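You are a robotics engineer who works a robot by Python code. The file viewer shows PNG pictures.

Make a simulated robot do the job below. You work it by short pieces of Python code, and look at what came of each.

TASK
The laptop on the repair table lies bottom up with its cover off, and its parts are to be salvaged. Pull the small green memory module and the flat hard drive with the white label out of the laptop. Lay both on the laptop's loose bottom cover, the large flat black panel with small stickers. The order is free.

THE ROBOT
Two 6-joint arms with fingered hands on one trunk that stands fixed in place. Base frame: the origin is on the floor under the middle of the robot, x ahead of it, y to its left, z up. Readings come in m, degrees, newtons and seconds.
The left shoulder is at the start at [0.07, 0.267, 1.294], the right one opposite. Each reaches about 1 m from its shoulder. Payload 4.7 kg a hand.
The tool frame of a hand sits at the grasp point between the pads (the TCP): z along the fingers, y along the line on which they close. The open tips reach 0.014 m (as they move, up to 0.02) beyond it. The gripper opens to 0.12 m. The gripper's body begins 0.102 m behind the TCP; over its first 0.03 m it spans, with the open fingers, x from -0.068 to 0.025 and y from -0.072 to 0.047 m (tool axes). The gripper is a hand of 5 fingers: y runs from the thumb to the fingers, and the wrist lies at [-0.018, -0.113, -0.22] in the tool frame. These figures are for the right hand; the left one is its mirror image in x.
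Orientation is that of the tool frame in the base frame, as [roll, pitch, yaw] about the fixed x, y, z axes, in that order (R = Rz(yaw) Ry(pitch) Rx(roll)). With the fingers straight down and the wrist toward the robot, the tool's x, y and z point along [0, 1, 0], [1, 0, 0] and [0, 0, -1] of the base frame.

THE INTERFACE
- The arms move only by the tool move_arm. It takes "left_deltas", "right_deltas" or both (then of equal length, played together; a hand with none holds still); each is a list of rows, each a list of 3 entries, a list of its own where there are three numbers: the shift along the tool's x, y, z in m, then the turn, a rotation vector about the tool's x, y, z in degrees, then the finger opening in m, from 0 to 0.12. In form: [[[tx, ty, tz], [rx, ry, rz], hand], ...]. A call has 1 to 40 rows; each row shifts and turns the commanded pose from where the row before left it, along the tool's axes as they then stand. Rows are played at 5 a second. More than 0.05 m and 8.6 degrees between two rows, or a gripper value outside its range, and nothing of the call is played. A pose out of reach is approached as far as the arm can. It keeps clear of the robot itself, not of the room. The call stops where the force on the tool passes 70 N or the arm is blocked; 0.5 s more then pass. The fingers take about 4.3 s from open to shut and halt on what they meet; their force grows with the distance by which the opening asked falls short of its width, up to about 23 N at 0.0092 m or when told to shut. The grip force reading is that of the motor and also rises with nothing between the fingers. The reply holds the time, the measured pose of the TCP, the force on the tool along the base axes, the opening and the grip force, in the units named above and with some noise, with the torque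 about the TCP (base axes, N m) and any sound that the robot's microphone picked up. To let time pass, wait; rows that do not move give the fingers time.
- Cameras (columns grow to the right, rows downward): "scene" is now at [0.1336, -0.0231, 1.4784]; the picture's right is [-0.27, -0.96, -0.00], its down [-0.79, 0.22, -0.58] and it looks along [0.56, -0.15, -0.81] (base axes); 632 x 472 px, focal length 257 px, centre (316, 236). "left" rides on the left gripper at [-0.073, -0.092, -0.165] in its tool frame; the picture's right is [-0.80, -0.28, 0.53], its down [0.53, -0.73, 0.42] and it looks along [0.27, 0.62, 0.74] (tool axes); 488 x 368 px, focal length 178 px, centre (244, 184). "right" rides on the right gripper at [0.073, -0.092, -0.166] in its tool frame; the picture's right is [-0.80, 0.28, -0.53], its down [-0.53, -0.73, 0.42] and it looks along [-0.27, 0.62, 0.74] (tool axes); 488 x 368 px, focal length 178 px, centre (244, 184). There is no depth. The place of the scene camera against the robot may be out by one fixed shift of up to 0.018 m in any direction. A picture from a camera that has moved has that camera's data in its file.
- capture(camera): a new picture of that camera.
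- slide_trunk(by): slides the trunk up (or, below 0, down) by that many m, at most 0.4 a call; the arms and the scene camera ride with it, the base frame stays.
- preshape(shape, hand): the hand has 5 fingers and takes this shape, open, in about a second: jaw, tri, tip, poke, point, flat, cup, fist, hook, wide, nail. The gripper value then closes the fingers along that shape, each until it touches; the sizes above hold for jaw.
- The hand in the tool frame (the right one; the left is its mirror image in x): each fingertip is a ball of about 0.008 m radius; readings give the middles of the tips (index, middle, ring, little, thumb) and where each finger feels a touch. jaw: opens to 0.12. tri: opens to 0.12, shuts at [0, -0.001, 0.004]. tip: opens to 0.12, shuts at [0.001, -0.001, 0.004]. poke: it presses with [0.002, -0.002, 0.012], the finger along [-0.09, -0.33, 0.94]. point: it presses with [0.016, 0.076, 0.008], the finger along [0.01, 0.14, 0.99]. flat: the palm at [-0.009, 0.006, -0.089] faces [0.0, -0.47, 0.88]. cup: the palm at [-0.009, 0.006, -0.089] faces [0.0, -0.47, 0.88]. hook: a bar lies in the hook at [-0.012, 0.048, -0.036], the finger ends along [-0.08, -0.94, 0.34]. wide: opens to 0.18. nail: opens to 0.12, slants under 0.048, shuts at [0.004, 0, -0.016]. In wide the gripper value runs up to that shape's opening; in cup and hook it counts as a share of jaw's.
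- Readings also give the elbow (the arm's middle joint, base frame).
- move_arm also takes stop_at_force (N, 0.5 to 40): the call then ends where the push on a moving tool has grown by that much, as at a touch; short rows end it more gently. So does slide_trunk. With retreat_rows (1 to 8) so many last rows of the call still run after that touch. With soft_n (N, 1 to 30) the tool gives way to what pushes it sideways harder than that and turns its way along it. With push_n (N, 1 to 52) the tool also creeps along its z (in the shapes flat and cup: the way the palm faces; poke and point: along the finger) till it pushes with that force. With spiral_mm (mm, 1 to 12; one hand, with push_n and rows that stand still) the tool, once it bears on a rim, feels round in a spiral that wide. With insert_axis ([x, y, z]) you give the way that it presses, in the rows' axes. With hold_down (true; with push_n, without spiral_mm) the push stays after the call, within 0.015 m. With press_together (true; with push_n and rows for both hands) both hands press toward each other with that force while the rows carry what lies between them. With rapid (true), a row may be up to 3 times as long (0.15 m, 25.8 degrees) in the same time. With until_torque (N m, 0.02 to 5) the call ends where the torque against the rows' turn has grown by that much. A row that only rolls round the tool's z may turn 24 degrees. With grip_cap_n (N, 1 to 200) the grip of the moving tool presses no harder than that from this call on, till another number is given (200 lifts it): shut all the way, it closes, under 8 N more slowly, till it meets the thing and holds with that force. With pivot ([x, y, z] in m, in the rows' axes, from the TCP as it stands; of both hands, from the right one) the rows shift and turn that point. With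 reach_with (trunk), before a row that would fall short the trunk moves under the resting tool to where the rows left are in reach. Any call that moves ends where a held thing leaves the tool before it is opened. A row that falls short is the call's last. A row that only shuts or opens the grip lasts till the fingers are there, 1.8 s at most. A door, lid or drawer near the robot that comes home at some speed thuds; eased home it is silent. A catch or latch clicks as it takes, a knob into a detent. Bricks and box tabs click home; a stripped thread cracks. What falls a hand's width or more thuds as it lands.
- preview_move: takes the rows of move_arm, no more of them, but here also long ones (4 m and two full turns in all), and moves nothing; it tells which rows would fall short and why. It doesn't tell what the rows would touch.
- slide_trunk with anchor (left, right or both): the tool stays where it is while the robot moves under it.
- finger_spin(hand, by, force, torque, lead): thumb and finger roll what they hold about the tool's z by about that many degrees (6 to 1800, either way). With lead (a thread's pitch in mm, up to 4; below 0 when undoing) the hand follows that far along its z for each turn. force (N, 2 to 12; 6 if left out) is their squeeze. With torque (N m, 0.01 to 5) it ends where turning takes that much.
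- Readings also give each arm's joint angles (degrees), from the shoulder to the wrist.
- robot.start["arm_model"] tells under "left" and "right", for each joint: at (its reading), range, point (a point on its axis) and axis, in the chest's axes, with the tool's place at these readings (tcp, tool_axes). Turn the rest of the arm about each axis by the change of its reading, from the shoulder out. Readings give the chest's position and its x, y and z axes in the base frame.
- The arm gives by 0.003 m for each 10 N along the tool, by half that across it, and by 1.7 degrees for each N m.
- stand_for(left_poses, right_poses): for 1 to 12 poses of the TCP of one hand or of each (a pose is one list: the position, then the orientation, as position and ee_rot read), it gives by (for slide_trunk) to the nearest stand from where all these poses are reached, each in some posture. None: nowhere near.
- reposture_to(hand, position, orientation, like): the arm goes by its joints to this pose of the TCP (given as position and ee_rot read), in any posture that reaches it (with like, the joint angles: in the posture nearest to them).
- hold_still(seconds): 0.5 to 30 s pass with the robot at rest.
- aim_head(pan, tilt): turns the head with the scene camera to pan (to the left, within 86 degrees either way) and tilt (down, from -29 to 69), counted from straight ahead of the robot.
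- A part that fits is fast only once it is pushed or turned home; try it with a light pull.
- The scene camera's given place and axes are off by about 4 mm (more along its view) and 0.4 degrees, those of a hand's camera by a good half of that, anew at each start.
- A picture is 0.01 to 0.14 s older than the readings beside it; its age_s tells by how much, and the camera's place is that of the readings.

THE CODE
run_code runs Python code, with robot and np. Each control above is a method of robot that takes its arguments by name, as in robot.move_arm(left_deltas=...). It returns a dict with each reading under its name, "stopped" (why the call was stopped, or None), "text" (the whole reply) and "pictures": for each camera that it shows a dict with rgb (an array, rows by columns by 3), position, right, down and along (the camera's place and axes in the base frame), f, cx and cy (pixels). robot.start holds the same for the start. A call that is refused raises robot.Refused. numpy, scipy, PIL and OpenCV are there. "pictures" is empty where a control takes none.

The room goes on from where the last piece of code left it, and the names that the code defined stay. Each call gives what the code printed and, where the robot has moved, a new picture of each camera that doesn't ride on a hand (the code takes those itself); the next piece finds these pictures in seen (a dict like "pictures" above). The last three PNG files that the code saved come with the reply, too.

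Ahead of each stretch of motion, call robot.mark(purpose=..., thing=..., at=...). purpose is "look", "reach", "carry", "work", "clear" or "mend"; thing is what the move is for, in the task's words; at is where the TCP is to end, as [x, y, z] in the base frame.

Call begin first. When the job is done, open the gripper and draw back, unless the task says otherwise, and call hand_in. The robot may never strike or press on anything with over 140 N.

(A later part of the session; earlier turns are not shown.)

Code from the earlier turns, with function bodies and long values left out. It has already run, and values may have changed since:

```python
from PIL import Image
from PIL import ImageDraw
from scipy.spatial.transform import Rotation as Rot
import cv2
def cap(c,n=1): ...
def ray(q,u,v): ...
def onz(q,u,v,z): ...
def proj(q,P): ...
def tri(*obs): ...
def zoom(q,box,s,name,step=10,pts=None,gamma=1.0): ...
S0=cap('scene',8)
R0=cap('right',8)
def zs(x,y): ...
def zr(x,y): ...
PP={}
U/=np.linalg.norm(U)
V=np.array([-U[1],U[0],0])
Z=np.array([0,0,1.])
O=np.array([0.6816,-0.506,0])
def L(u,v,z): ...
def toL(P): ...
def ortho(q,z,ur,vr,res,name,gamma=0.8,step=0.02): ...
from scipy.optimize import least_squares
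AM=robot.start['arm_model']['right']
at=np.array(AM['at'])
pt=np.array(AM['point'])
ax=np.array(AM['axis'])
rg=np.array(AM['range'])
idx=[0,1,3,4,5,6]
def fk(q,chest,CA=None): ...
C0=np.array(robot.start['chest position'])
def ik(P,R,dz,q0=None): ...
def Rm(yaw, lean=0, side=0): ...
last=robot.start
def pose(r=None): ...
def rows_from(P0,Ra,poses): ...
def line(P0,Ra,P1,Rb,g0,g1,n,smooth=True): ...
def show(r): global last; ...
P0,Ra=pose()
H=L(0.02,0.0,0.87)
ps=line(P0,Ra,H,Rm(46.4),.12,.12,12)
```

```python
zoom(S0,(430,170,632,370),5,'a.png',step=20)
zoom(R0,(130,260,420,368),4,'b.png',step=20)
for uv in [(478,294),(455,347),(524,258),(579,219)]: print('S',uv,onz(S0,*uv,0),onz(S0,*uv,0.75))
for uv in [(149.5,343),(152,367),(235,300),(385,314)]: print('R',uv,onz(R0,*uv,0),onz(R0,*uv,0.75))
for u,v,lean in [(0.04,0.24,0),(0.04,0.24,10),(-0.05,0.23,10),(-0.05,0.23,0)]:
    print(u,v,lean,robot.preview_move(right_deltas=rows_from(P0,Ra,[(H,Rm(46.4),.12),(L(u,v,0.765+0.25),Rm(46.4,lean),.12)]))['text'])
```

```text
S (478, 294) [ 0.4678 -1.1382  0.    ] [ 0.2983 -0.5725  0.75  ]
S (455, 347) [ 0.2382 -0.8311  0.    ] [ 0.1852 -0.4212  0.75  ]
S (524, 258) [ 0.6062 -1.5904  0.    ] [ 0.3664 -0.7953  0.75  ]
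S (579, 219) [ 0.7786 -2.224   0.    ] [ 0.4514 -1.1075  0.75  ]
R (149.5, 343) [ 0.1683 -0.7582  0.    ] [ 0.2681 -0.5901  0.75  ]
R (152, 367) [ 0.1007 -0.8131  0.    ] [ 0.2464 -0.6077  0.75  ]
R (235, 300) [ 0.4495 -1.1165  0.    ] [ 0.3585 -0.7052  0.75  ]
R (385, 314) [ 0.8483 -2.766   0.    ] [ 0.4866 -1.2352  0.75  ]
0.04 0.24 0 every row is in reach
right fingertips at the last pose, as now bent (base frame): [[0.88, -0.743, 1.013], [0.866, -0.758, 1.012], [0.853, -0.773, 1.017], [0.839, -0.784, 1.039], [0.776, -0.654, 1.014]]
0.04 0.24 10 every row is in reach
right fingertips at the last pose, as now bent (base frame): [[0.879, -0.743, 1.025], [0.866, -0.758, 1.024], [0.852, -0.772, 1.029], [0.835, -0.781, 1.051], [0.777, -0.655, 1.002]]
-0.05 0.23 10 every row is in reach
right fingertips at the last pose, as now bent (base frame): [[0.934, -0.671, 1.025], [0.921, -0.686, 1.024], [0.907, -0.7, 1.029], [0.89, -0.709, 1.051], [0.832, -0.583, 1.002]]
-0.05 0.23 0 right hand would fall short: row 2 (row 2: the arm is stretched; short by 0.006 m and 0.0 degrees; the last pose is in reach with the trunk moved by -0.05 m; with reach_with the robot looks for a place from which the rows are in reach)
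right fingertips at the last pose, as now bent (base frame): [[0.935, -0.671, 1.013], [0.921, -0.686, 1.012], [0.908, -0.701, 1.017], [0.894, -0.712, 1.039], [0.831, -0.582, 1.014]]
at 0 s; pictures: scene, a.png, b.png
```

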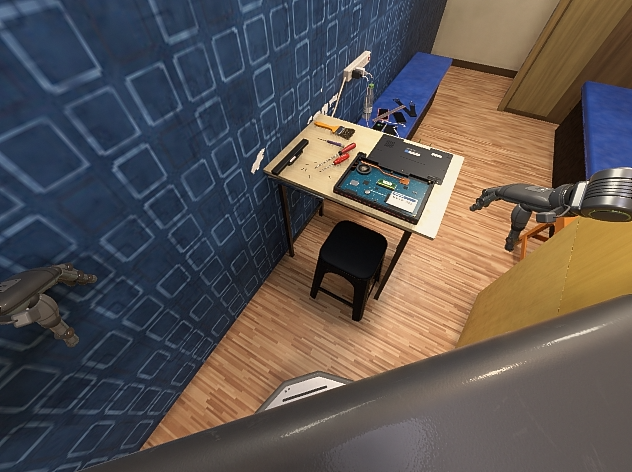

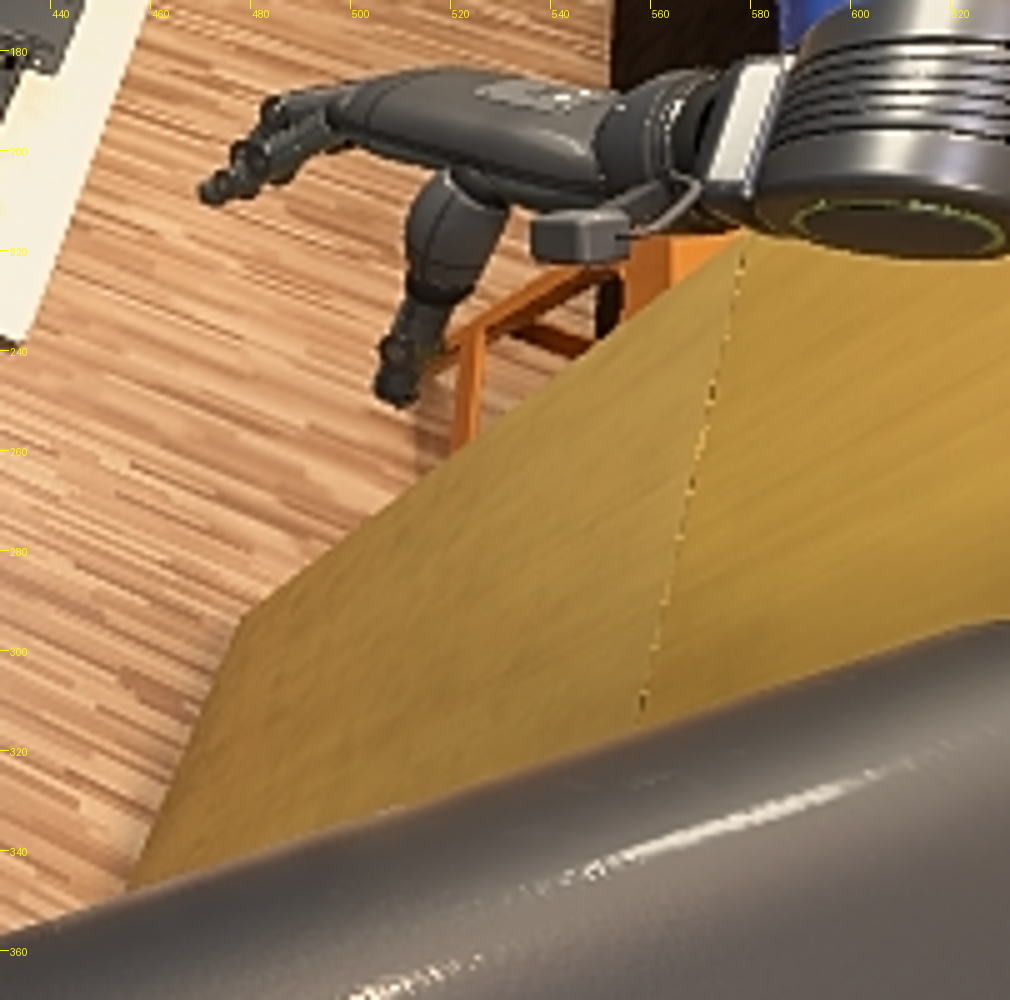

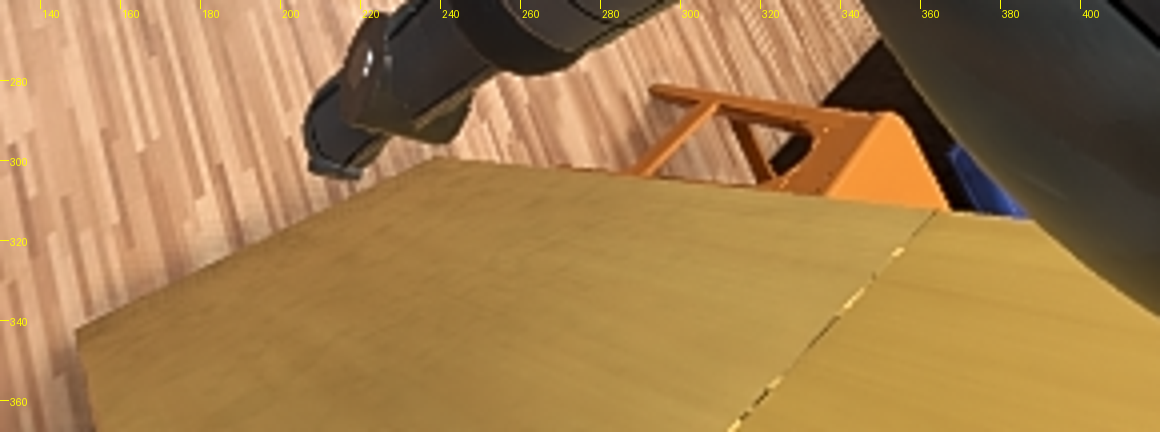

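```python
cab=np.array([[0.0,-0.91],[0.168,-0.758],[0.46,-1.13]])
def segd(p,a,b):
    t=np.clip((p-a)@(b-a)/((b-a)@(b-a)),0,1);return np.linalg.norm(p-a-t*(b-a))
def check(ps,dz,q=None):
    q=np.array(last['right_joint angles']) if q is None else q
    for P,R,g in ps:
        q,e=ik(P,R,dz,q);pts=fk(q,C0+[0,0,dz])[2]
        sm=[pts[a]+(pts[b]-pts[a])*t for a,b in [(1,3),(3,4),(4,5)] for t in np.linspace(0,1,8)]
        d=min(min(segd(p[:2],cab[0],cab[1]),segd(p[:2],cab[1],cab[2])) for p in sm)
        print(toL(P).round(3),q.round(0),round(e,1),'elbow',pts[3].round(3),'cab',round(d,3))
check([(P0,Ra,.12)]+ps,0)
def bez(P0,Ra,ctrl,Rb,g0,g1,n):
    rv=Rot.from_matrix(Ra.T@Rb).as_rotvec();out=[]
    for i in range(1,n+1):
        t=i/n;s=(1-np.cos(np.pi*t))/2
        c=[np.array(P0)]+[np.array(x) for x in ctrl]
        while len(c)>1: c=[a+(b-a)*s for a,b in zip(c[:-1],c[1:])]
        out.append((c[0],Ra@Rot.from_rotvec(rv*s).as_matrix(),g0+(g1-g0)*t))
    return out
print()
ps2=bez(P0,Ra,[[0.48,-0.50,0.90],H],Rm(46.4),.12,.10,14)
check(ps2,0)
```

```text
[ 0.243 -0.146  0.939] [-35.  96.   0. 122.  45. -28.  52.] 0.0 elbow [ 0.037 -0.691  1.339] cab 0.086
[ 0.239 -0.143  0.938] [-32.  94.   0. 122.  47. -31.  49.] 0.0 elbow [ 0.032 -0.692  1.322] cab 0.088
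[ 0.228 -0.136  0.934] [-26.  87.   0. 121.  49. -39.  45.] 0.0 elbow [ 0.026 -0.692  1.277] cab 0.09
[ 0.21  -0.125  0.929] [-19.  80.   0. 121.  48. -50.  42.] 0.0 elbow [ 0.031 -0.686  1.218] cab 0.093
[ 0.187 -0.109  0.922] [-11.  71.   0. 120.  45. -60.  42.] 0.0 elbow [ 0.05  -0.671  1.155] cab 0.104
[ 0.16  -0.092  0.913] [ -4.  63.   0. 117.  40. -70.  42.] 0.0 elbow [ 0.082 -0.646  1.098] cab 0.123
[ 0.131 -0.073  0.904] [  3.  55.   0. 114.  34. -78.  42.] 0.0 elbow [ 0.12  -0.615  1.051] cab 0.147
[ 0.103 -0.054  0.896] [  8.  48.   0. 110.  27. -84.  42.] 0.0 elbow [ 0.16  -0.581  1.017] cab 0.177
[ 0.076 -0.036  0.887] [ 13.  42.   0. 106.  20. -87.  43.] 0.0 elbow [ 0.196 -0.549  0.997] cab 0.211
[ 0.053 -0.021  0.88 ] [ 17.  38.   0. 101.  14. -89.  44.] 0.0 elbow [ 0.226 -0.522  0.986] cab 0.243
[ 0.035 -0.01   0.875] [ 20.  35.   0.  97.  10. -90.  45.] 0.0 elbow [ 0.248 -0.502  0.981] cab 0.268
[ 0.024 -0.002  0.871] [ 22.  34.   0.  94.   7. -90.  46.] 0.0 elbow [ 0.262 -0.49   0.98 ] cab 0.284
[ 0.02 -0.    0.87] [ 23.  33.   0.  93.   7. -90.  46.] 0.0 elbow [ 0.266 -0.486  0.98 ] cab 0.29

[ 0.24  -0.146  0.938] [-33.  94.   0. 122.  45. -30.  51.] 0.0 elbow [ 0.034 -0.691  1.328] cab 0.088
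[ 0.232 -0.146  0.935] [-29.  90.   0. 123.  46. -36.  49.] 0.0 elbow [ 0.026 -0.692  1.297] cab 0.092
[ 0.219 -0.145  0.931] [-24.  84.   0. 124.  46. -44.  47.] 0.0 elbow [ 0.022 -0.69   1.252] cab 0.097
[ 0.202 -0.142  0.925] [-18.  77.   0. 124.  44. -54.  46.] 0.0 elbow [ 0.027 -0.681  1.198] cab 0.105
[ 0.181 -0.136  0.918] [-12.  69.   0. 124.  41. -64.  46.] 0.0 elbow [ 0.043 -0.665  1.141] cab 0.118
[ 0.158 -0.126  0.91 ] [ -6.  61.   0. 123.  37. -74.  46.] 0.0 elbow [ 0.068 -0.641  1.088] cab 0.135
[ 0.133 -0.112  0.902] [ -0.  54.   0. 121.  31. -81.  45.] 0.0 elbow [ 0.1   -0.612  1.043] cab 0.156
[ 0.108 -0.093  0.895] [  5.  48.   0. 117.  26. -86.  45.] 0.0 elbow [ 0.135 -0.581  1.011] cab 0.18
[ 0.084 -0.073  0.888] [  9.  43.   0. 112.  20. -89.  45.] 0.0 elbow [ 0.169 -0.552  0.991] cab 0.206
[ 0.063 -0.051  0.882] [ 14.  39.   0. 107.  15. -91.  45.] 0.0 elbow [ 0.201 -0.528  0.98 ] cab 0.232
[ 0.045 -0.031  0.877] [ 17.  36.   0. 102.  11. -91.  45.] 0.0 elbow [ 0.228 -0.509  0.977] cab 0.256
[ 0.031 -0.014  0.873] [ 20.  34.   0.  97.   9. -91.  46.] 0.0 elbow [ 0.249 -0.496  0.978] cab 0.274
[ 0.023 -0.004  0.871] [ 22.  33.   0.  94.   7. -90.  46.] 0.0 elbow [ 0.262 -0.488  0.979] cab 0.286
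[ 0.02 -0.    0.87] [ 23.  33.   0.  93.   7. -90.  46.] 0.0 elbow [ 0.266 -0.486  0.98 ] cab 0.29
at 0 s; pictures: none, as the robot has not moved
```

```python
robot.mark(purpose='reach',thing='hard drive',at=H.tolist())
r=robot.move_arm(right_deltas=rows_from(P0,Ra,ps2));show(r)
if not r['stopped']:
    r=robot.slide_trunk(by=-0.2,anchor='right');show(r)
R1=cap('right',8);S1=cap('scene',8)
zoom(R1,(0,0,488,368),2.5,'a.png',step=20)
ortho(R1,0.775,(-0.16,0.1),(-0.08,0.16),0.00025,'b.png')
```

```text
clock: 4.2
right_position: [0.666, -0.5231, 0.8718]
right_ee_rot: [-180.0, -0.1, 46.5]
right_ft_force: [-0.1, 0.3, 0.9]
right_torque: [0.01, 0.01, 0.02]
right_gripper_width: 0.1009
right_grip_force: 0.0
right_shape: jaw
right_fingertips: [[0.0071, 0.0582, 0.0052], [-0.0137, 0.058, 0.005], [-0.0341, 0.0604, 0.0002], [-0.0501, 0.0594, -0.0185], [0.0002, -0.0591, 0.004]]
right_joint angles: [22.1, 33.7, 0.0, 94.6, 7.3, -90.4, 46.8]
right_elbow: [0.2621, -0.4886, 0.9816]
right joints allow a turn about the tool's z of: [50.0, -150.0]
trunk travel left (down, up): [-0.77, 0.17]
chest position: [0.0042, 0.0013, 1.2932]
L: [0.0231 0.0005 0.8718] F uvz [-0.1 -0.3  0.9]
clock: 7.7
right_position: [0.6662, -0.523, 0.8718]
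right_ee_rot: [-179.9, -0.1, 46.4]
right_ft_force: [0.4, -0.3, 0.0]
right_torque: [0.02, 0.03, 0.0]
right_gripper_width: 0.1009
right_grip_force: 0.2
right_shape: jaw
right_fingertips: [[0.0071, 0.0582, 0.0052], [-0.0137, 0.058, 0.005], [-0.0341, 0.0604, 0.0002], [-0.0501, 0.0594, -0.0185], [0.0002, -0.0591, 0.004]]
right_joint angles: [36.1, 45.8, 0.0, 103.8, 20.7, -112.6, 48.9]
right_elbow: [0.3305, -0.5431, 0.883]
trunk travel left (down, up): [-0.57, 0.37]
chest position: [0.0038, 0.0008, 1.0929]
L: [0.0229 0.0006 0.8718] F uvz [-0.1  0.5  0. ]
at 8 s; pictures: scene, a.png, b.png
```

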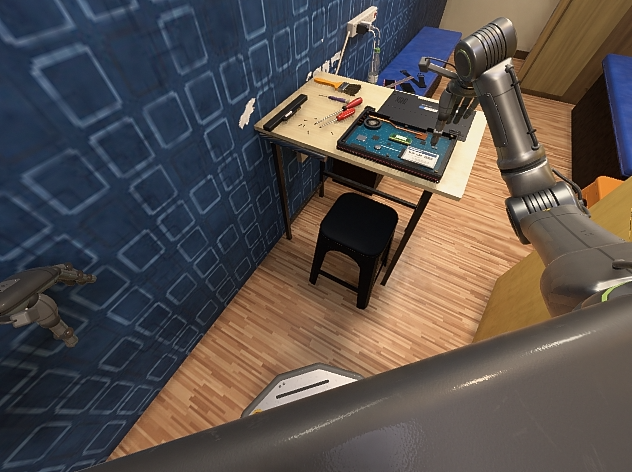

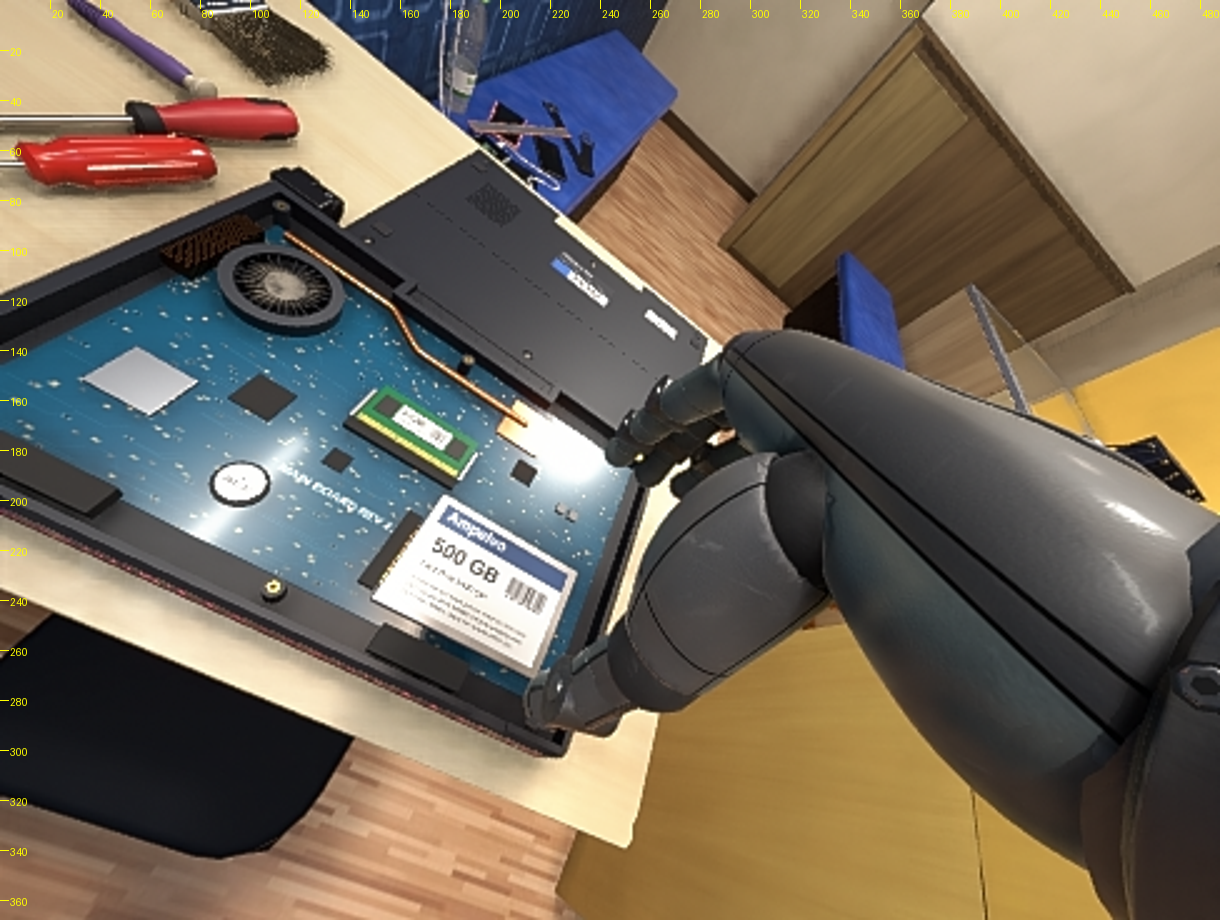

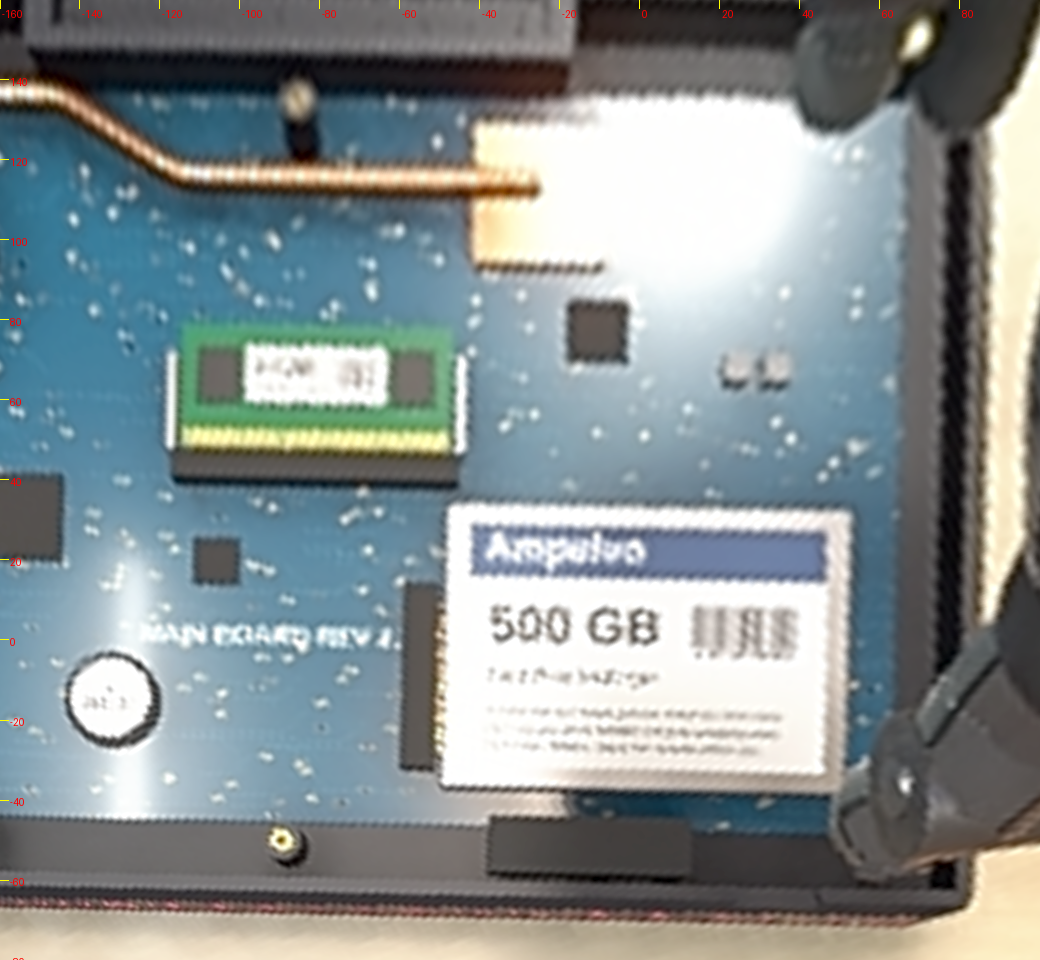

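```python
R1=cap('right',16);S1=cap('scene',16)
zoom(R1,(130,145,205,205),14,'a.png',step=5,gamma=.8)
zoom(R1,(135,190,250,310),9,'b.png',step=10,gamma=.7)
zoom(S1,(375,120,465,190),13,'c.png',step=10,gamma=.7)
```

```text
at 8 s; pictures: a.png, b.png, c.png
```

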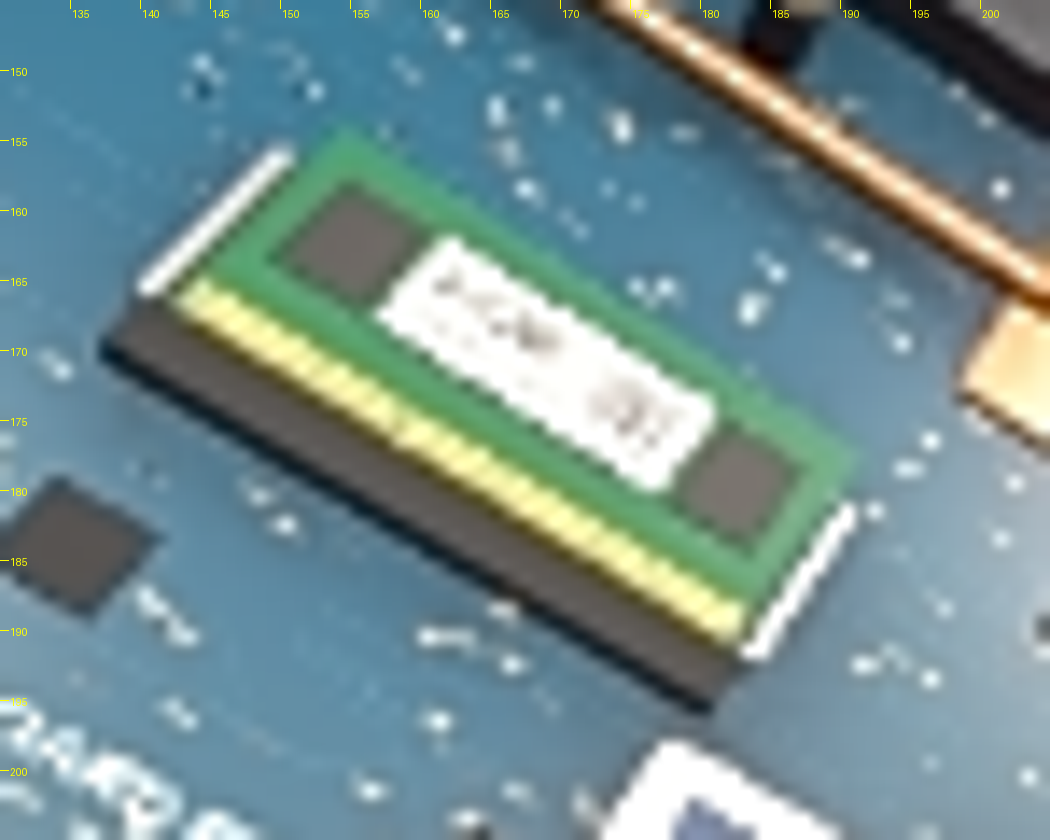

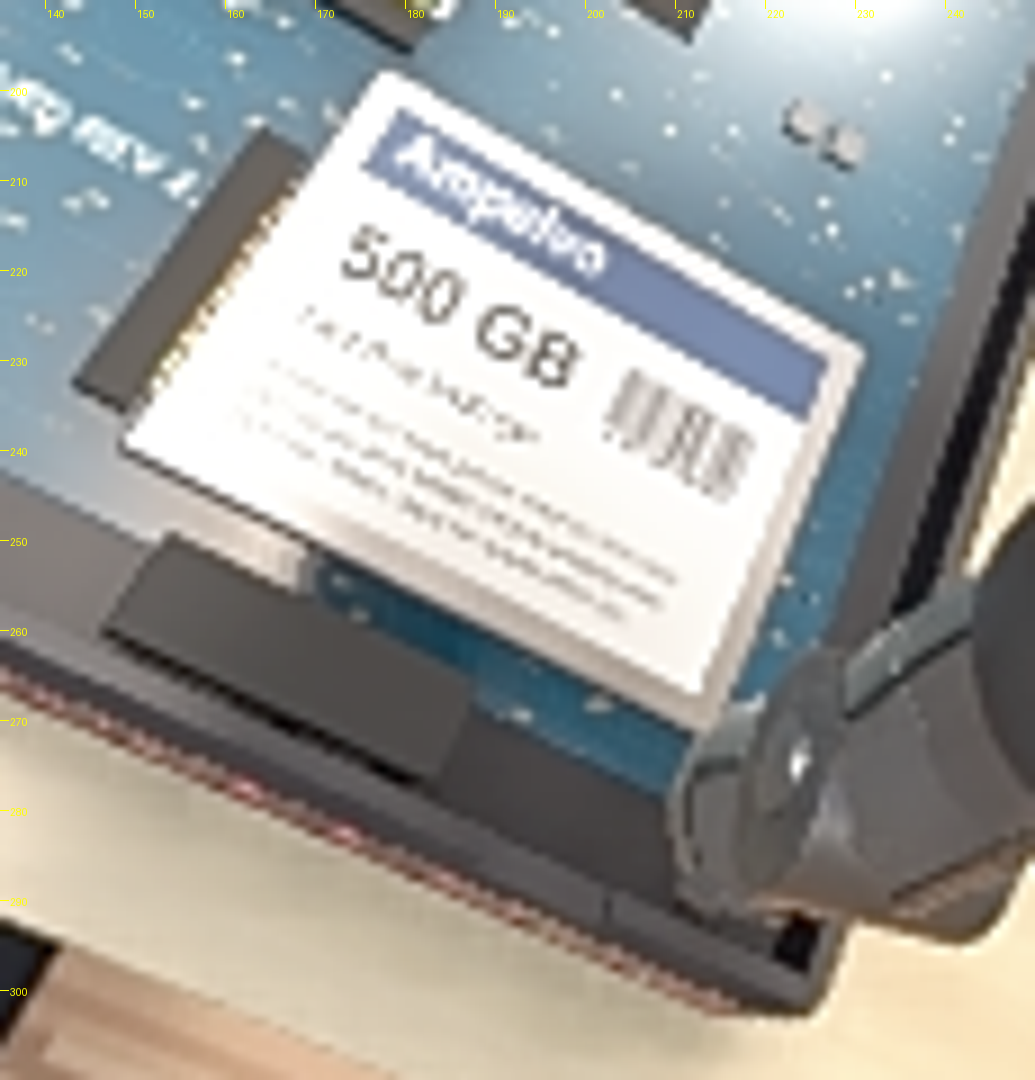

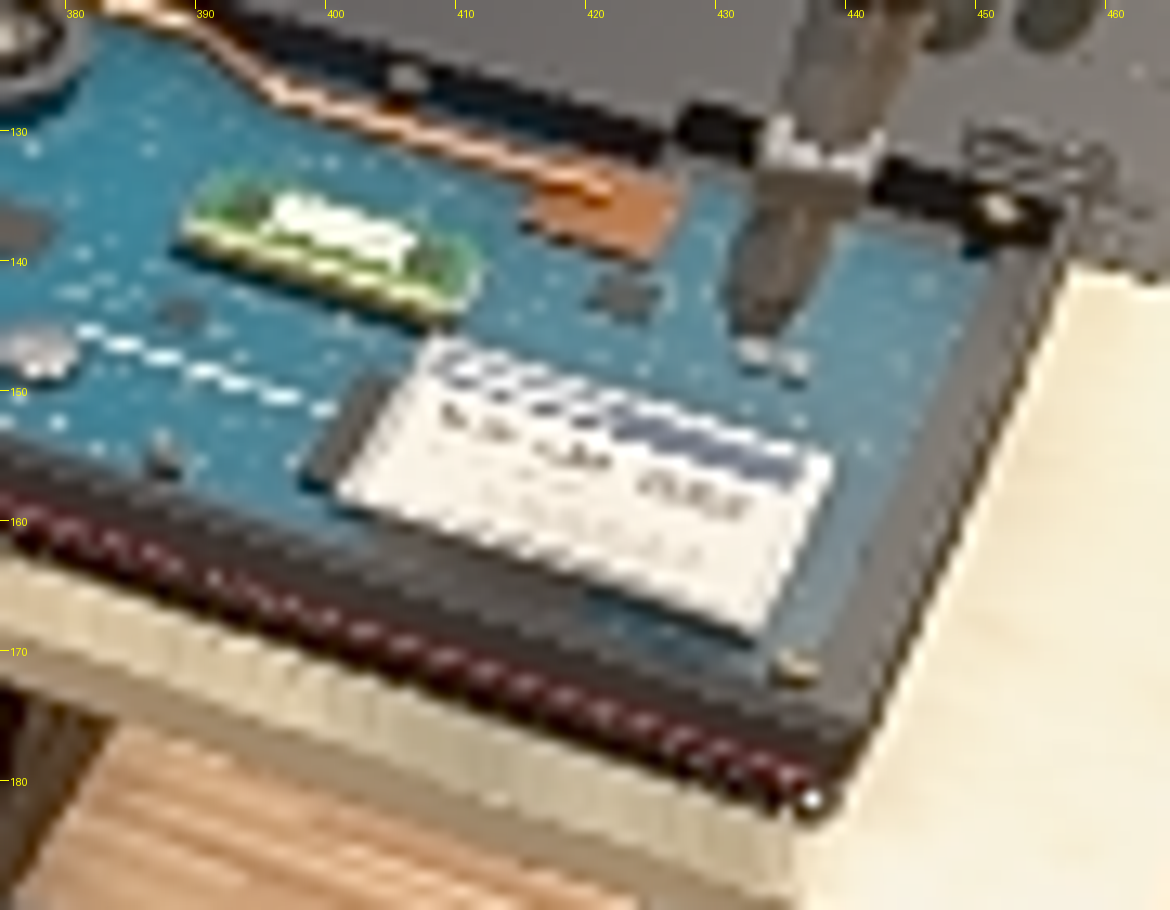

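```python
def za(x,y): return (R1,130+x/14,145+y/14)
def zb(x,y): return (R1,135+x/9,190+y/9)
def zc(x,y): return (S1,375+x/13,120+y/13)
def zf(x,y): return (R1,x/2.5,y/2.5)
obs={
'hdd FL':[zb(385,66),zr(457,526),zs(541,529),zc(430,333)],
'hdd FR':[zb(866,346),zr(545,741),zs(744,600),zc(835,455)],
'hdd NL':[zb(121,443),zr(298,516),zs(488,621),zc(333,495)],
'hdd NR':[zb(712,735),zr(385,746),zs(702,697),zc(757,632)],
'ram label':[za(548,363),zr(492,470),zs(500,460),zc(341,229)],
'ram FL':[za(345,128),zr(470,403),zs(437,427),zc(222,168)],
'ram FR':[za(862,456),zr(538,538),zs(574,474),zc(481,240)],
'ram NL':[za(172,300),zr(424,407),zs(413,463),zc(183,229)],
'ram NR':[za(730,645),zr(487,542),zs(552,513),zc(447,313)],
'coin':[zf(240,482),zr(277,357),zs(340,535),zc(40,350)],
'chip s':[za(75,546),zr(376,424),zs(415,508),zc(180,313)],
'chip r':[zf(524,471),zr(576,619),zs(644,500),zc(622,296)],
'chip big':[zf(141,381),zr(278,248),zs(236,463)],
'boss mid':[zf(273,587),zr(226,415),zc(162,446)],
'spk FR':[zb(478,688),zr(328,650)],
'spk FL':[zb(170,531),zr(285,537)],
'lap NR top':[zb(822,1012),zr(333,815),zc(868,722)],
'table NR':[zf(630,848),zr(312,1070),zs(875,906)],
'sticker':[zf(562,267),zr(858,547),zs(652,208)],
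'cover screw':[zf(528,355),zs(620,363)],
}
for k,o in obs.items():
    P,e=tri(*o);P2,e2=tri(*o[:2]);print(k,toL(P),np.abs(e).max(),'| two',toL(P2),np.abs(e2).max())
def patch(q,z,ur,vr,res=0.001):
    uu,vv=np.meshgrid(np.arange(*ur,res),np.arange(*vr,res))
    P=O+uu[...,None]*U+vv[...,None]*V+Z*z
    d=P-q['position'];zz=d@q['along']
    mx=(q['cx']+q['f']*(d@q['right'])/zz-0.5).astype(np.float32);my=(q['cy']+q['f']*(d@q['down'])/zz-0.5).astype(np.float32)
    return cv2.remap(q['rgb'],mx,my,cv2.INTER_CUBIC).astype(float)
zoom(R0,(185,95,250,172),13,'a.png',gamma=.6)
```

```text
hdd FL [-0.0484  0.0331  0.7777] 0.3 | two [-0.0482  0.0331  0.7766] 0.2
hdd FR [0.0507 0.0327 0.7766] 1.0 | two [0.0522 0.0328 0.774 ] 0.4
hdd NL [-0.0504 -0.0353  0.7758] 0.9 | two [-0.0497 -0.0356  0.7742] 0.3
hdd NR [ 0.0495 -0.0371  0.7767] 1.0 | two [ 0.0506 -0.0376  0.7742] 0.1
ram label [-0.0811  0.0655  0.7779] 0.7 | two [-0.0817  0.0659  0.7751] 0.2
ram FL [-0.115   0.0717  0.7806] 2.7 | two [-0.114   0.0708  0.7801] 2.5
ram FR [-0.0472  0.0758  0.7773] 0.9 | two [-0.0475  0.0766  0.7742] 0.8
ram NL [-0.117   0.0495  0.774 ] 1.2 | two [-0.1163  0.0492  0.7719] 1.0
ram NR [-0.0475  0.05    0.7724] 0.7 | two [-0.0476  0.0505  0.7694] 0.2
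coin [-0.1322 -0.0137  0.7741] 1.0 | two [-0.1344 -0.0128  0.7698] 0.1
chip s [-0.1071  0.0228  0.7706] 0.6 | two [-0.1075  0.023   0.7675] 0.2
chip r [-0.0111  0.0821  0.77  ] 0.6 | two [-0.0107  0.0824  0.7676] 0.3
chip big [-0.1961  0.0083  0.7736] 1.7 | two [-0.1992  0.0096  0.7694] 0.8
boss mid [-0.0889 -0.0513  0.7834] 1.0 | two [-0.0893 -0.0511  0.7796] 0.4
spk FR [ 0.0121 -0.0461  0.7766] 0.3 | two [ 0.0121 -0.0461  0.7766] 0.3
spk FL [-0.0379 -0.0444  0.7756] 0.4 | two [-0.0379 -0.0444  0.7756] 0.4
lap NR top [ 0.0782 -0.0681  0.7828] 1.3 | two [ 0.0795 -0.0683  0.78  ] 1.3
table NR [ 0.1509 -0.0931  0.7535] 1.2 | two [ 0.153  -0.0936  0.7516] 0.3
sticker [-0.0758  0.3293  0.7555] 0.5 | two [-0.0744  0.3263  0.7563] 0.4
cover screw [-0.053   0.1887  0.761 ] 0.0 | two [-0.053   0.1887  0.761 ] 0.0
at 8 s; pictures: a.png
```

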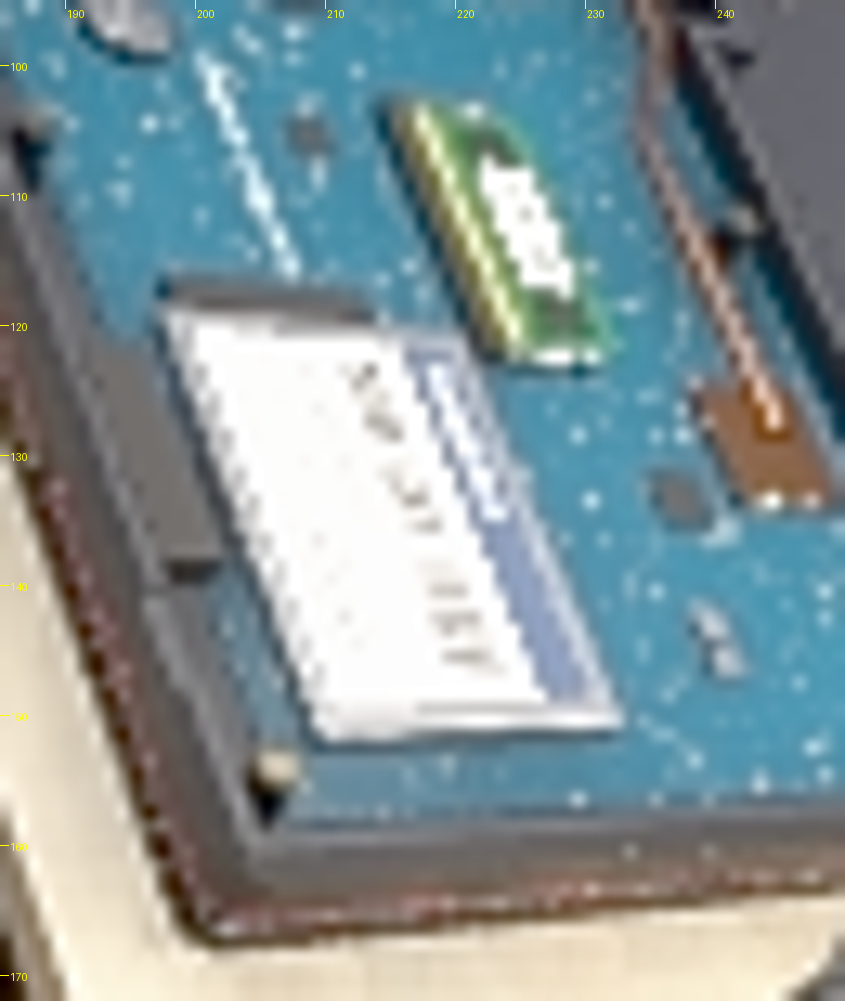

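```python
a=np.radians(-1.0);U,V=U*np.cos(a)+V*np.sin(a),V*np.cos(a)-U*np.sin(a)
YAW=45.4
def go(P,R,g,n,g0=None,smooth=True,**kw):
    P0,Ra=pose();g0=g if g0 is None else g0
    r=robot.move_arm(right_deltas=rows_from(P0,Ra,line(P0,Ra,P,R,g0,g,n,smooth)),**kw);show(r);return r
robot.mark(purpose='reach',thing='hard drive',at=L(0.026,-0.002,0.781).tolist())
r=robot.preshape(shape='tri',hand='right');show(r)
go(L(0.026,-0.002,0.805),Rm(YAW),0.078,9,g0=r['right_gripper_width'])
R2=cap('right',16);S2=cap('scene',16)
def tips(r=None):
    r=r or last;P,R=pose(r);return [P+R@np.array(t) for t in r['right_fingertips']]
print([toL(t) for t in tips()])
zoom(R2,(60,80,330,340),4,'a.png',step=20,pts=tips(),gamma=.7)
ortho(R2,0.775,(-0.16,0.1),(-0.08,0.16),0.00025,'b.png')
zoom(S2,(375,120,465,190),13,'c.png',step=10,gamma=.7,pts=tips())
```

```text
clock: 8.6
right_position: [0.6657, -0.5218, 0.8707]
right_ee_rot: [-179.9, -0.1, 46.4]
right_ft_force: [-0.6, -0.5, -1.0]
right_torque: [0.03, -0.03, -0.02]
right_gripper_width: 0.1145
right_grip_force: 0.0
right_shape: tri
right_fingertips: [[0.0108, 0.0652, 0.0048], [-0.0109, 0.0674, 0.0049], [-0.0309, -0.0084, -0.0601], [-0.0427, -0.0108, -0.0674], [-0.0002, -0.0697, 0.003]]
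right_joint angles: [36.0, 45.8, 0.0, 103.8, 20.6, -112.5, 48.9]
right_elbow: [0.3305, -0.5431, 0.883]
trunk travel left (down, up): [-0.57, 0.37]
chest position: [0.0038, 0.0008, 1.093]
L: [ 0.0224 -0.0002  0.8707] F uvz [ 0.8 -0.1 -1. ]
clock: 11.0
right_position: [0.6617, -0.5232, 0.8054]
right_ee_rot: [179.8, 0.0, 45.4]
right_ft_force: [-0.6, -0.4, 0.0]
right_torque: [-0.02, -0.02, 0.03]
right_gripper_width: 0.0812
right_grip_force: 0.0
right_shape: tri
right_fingertips: [[0.0103, 0.0493, 0.0044], [-0.0096, 0.0479, 0.0054], [-0.0304, -0.008, -0.0665], [-0.042, -0.0088, -0.0743], [-0.0001, -0.0476, 0.0038]]
right_joint angles: [30.0, 42.0, 0.0, 103.2, 15.7, -106.6, 49.3]
right_elbow: [0.3016, -0.5318, 0.8456]
right joints allow a turn about the tool's z of: [10.0, -140.0]
trunk travel left (down, up): [-0.57, 0.37]
chest position: [0.0037, 0.0008, 1.093]
L: [ 0.0262 -0.0021  0.8054] F uvz [ 0.7 -0.1  0. ]
[array([0.0159, 0.0472, 0.8012]), array([0.0358, 0.0458, 0.8002]), array([ 0.0566, -0.0103,  0.8719]), array([ 0.0682, -0.0111,  0.8797]), array([ 0.0263, -0.0497,  0.8014])]
at 11 s; pictures: scene, a.png, b.png, c.png
```

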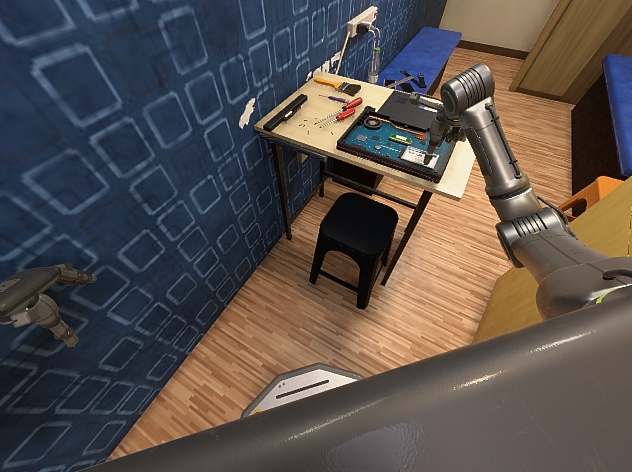

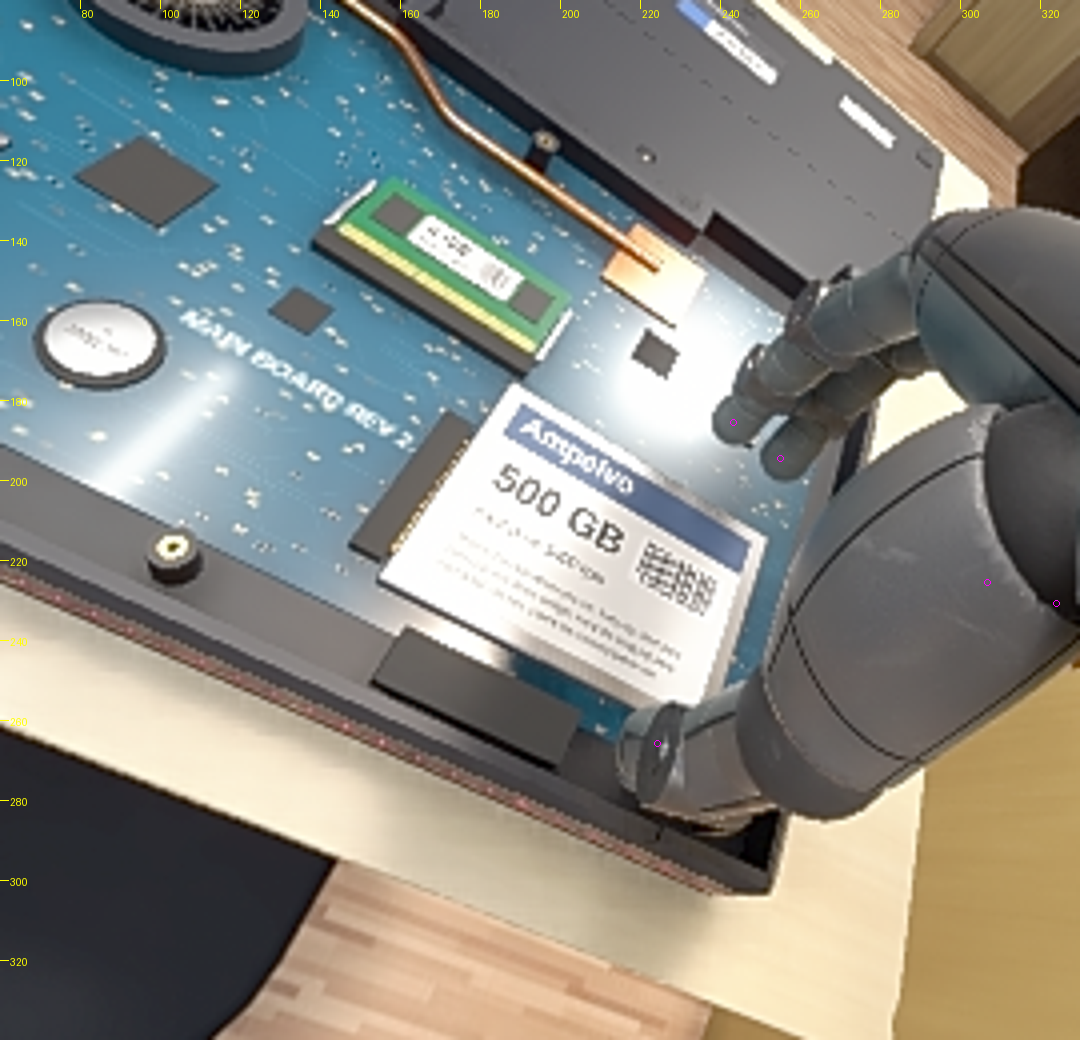

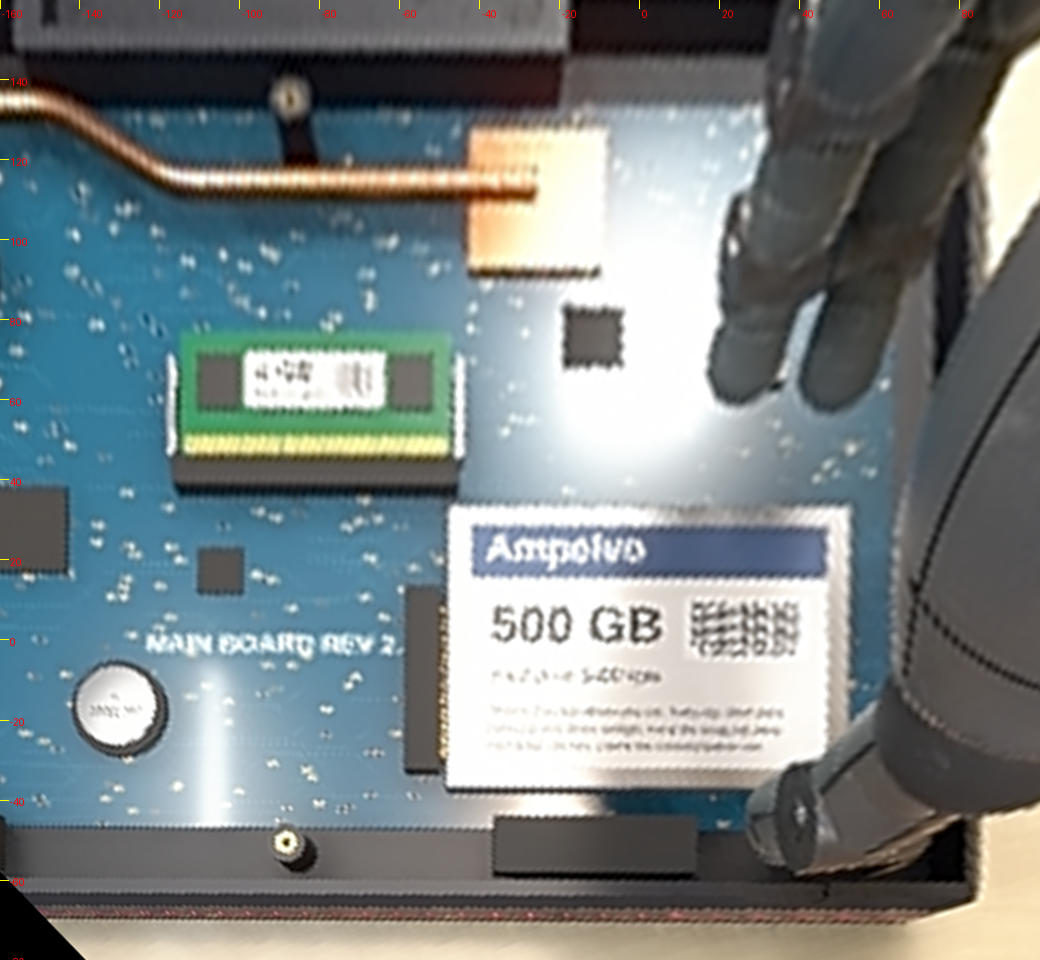

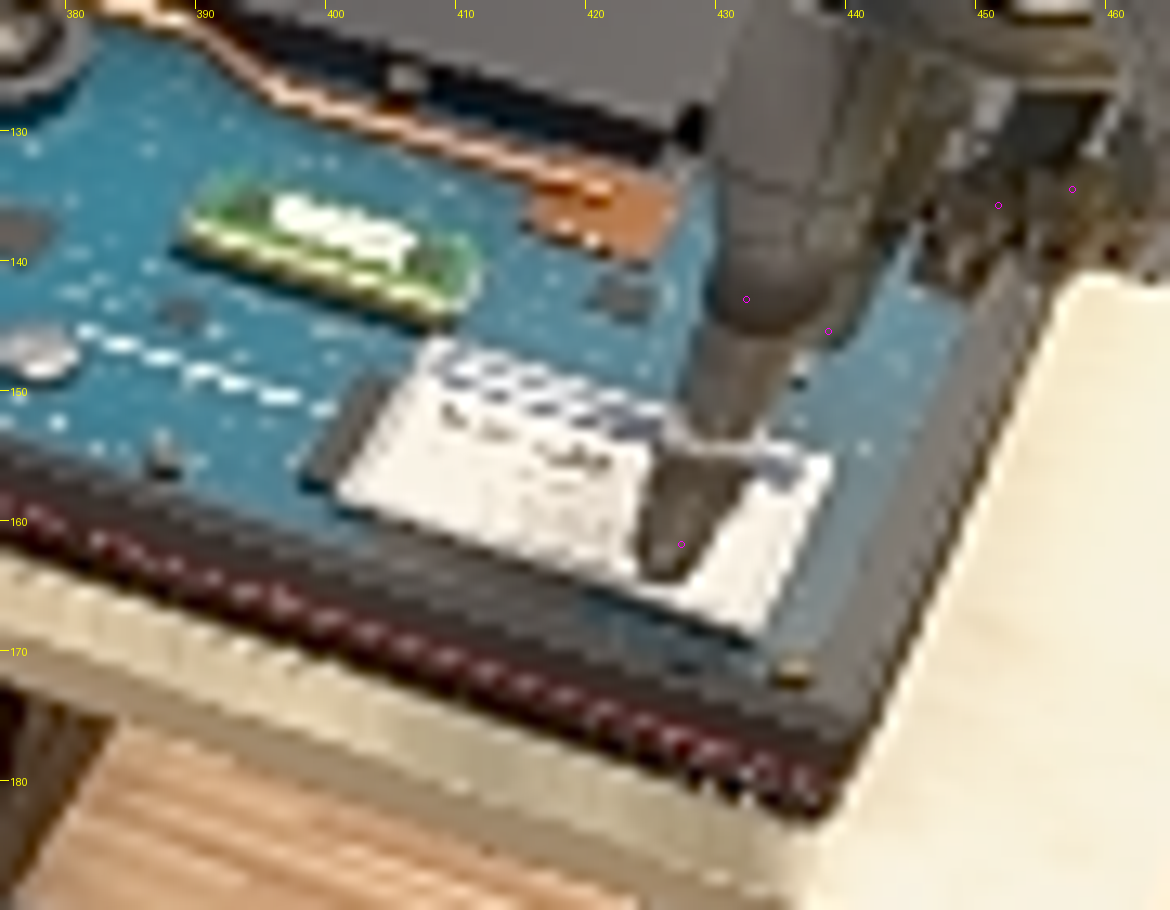

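```python
P0,Ra=pose()
zs_=[0.800,0.795,0.790,0.787,0.785,0.784,0.783,0.782,0.781,0.780,0.779,0.778]
ps=[(L(0.028,-0.0015,z),Rm(YAW),0.078) for z in zs_]
r=robot.move_arm(right_deltas=rows_from(P0,Ra,ps),stop_at_force=3);show(r)
R3=cap('right',16)
print([toL(t) for t in tips()])
zoom(R3,(60,80,330,340),4,'a.png',step=20,pts=tips(),gamma=.7)
ortho(R3,0.775,(-0.16,0.1),(-0.08,0.16),0.00025,'b.png')
```

```text
clock: 14.1
right_position: [0.6615, -0.5254, 0.7812]
right_ee_rot: [179.9, 0.3, 45.4]
right_ft_force: [-0.1, 0.2, 0.5]
right_torque: [-0.06, 0.0, -0.01]
right_gripper_width: 0.0795
right_grip_force: 0.1
right_shape: tri
right_fingertips: [[0.0103, 0.0462, 0.0049], [-0.0096, 0.0479, 0.0045], [-0.0304, -0.008, -0.0665], [-0.0436, -0.0101, -0.0726], [-0.0001, -0.0476, 0.0038]]
right_touch: [-, [-0.0137, 0.0466, 0.0151], -, -, -]
right_joint angles: [28.3, 40.7, 0.0, 102.2, 14.0, -104.3, 48.7]
right_elbow: [0.2971, -0.5268, 0.8329]
right joints allow a turn about the tool's z of: [20.0, -140.0]
trunk travel left (down, up): [-0.571, 0.369]
chest position: [0.0036, 0.0008, 1.0929]
stopped in row 12 (right hand): the force on the tool changed by as much as was asked; the commanded pose now lies on the row's line, as far along as the tool got
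L: [ 0.0279 -0.0007  0.7812] F uvz [-0.1 -0.2  0.5]
[array([0.0176, 0.0455, 0.7763]), array([0.0375, 0.0472, 0.7768]), array([ 0.058 , -0.0088,  0.8478]), array([ 0.0712, -0.0109,  0.854 ]), array([ 0.0281, -0.0483,  0.7773])]
at 14 s; pictures: scene, a.png, b.png
```

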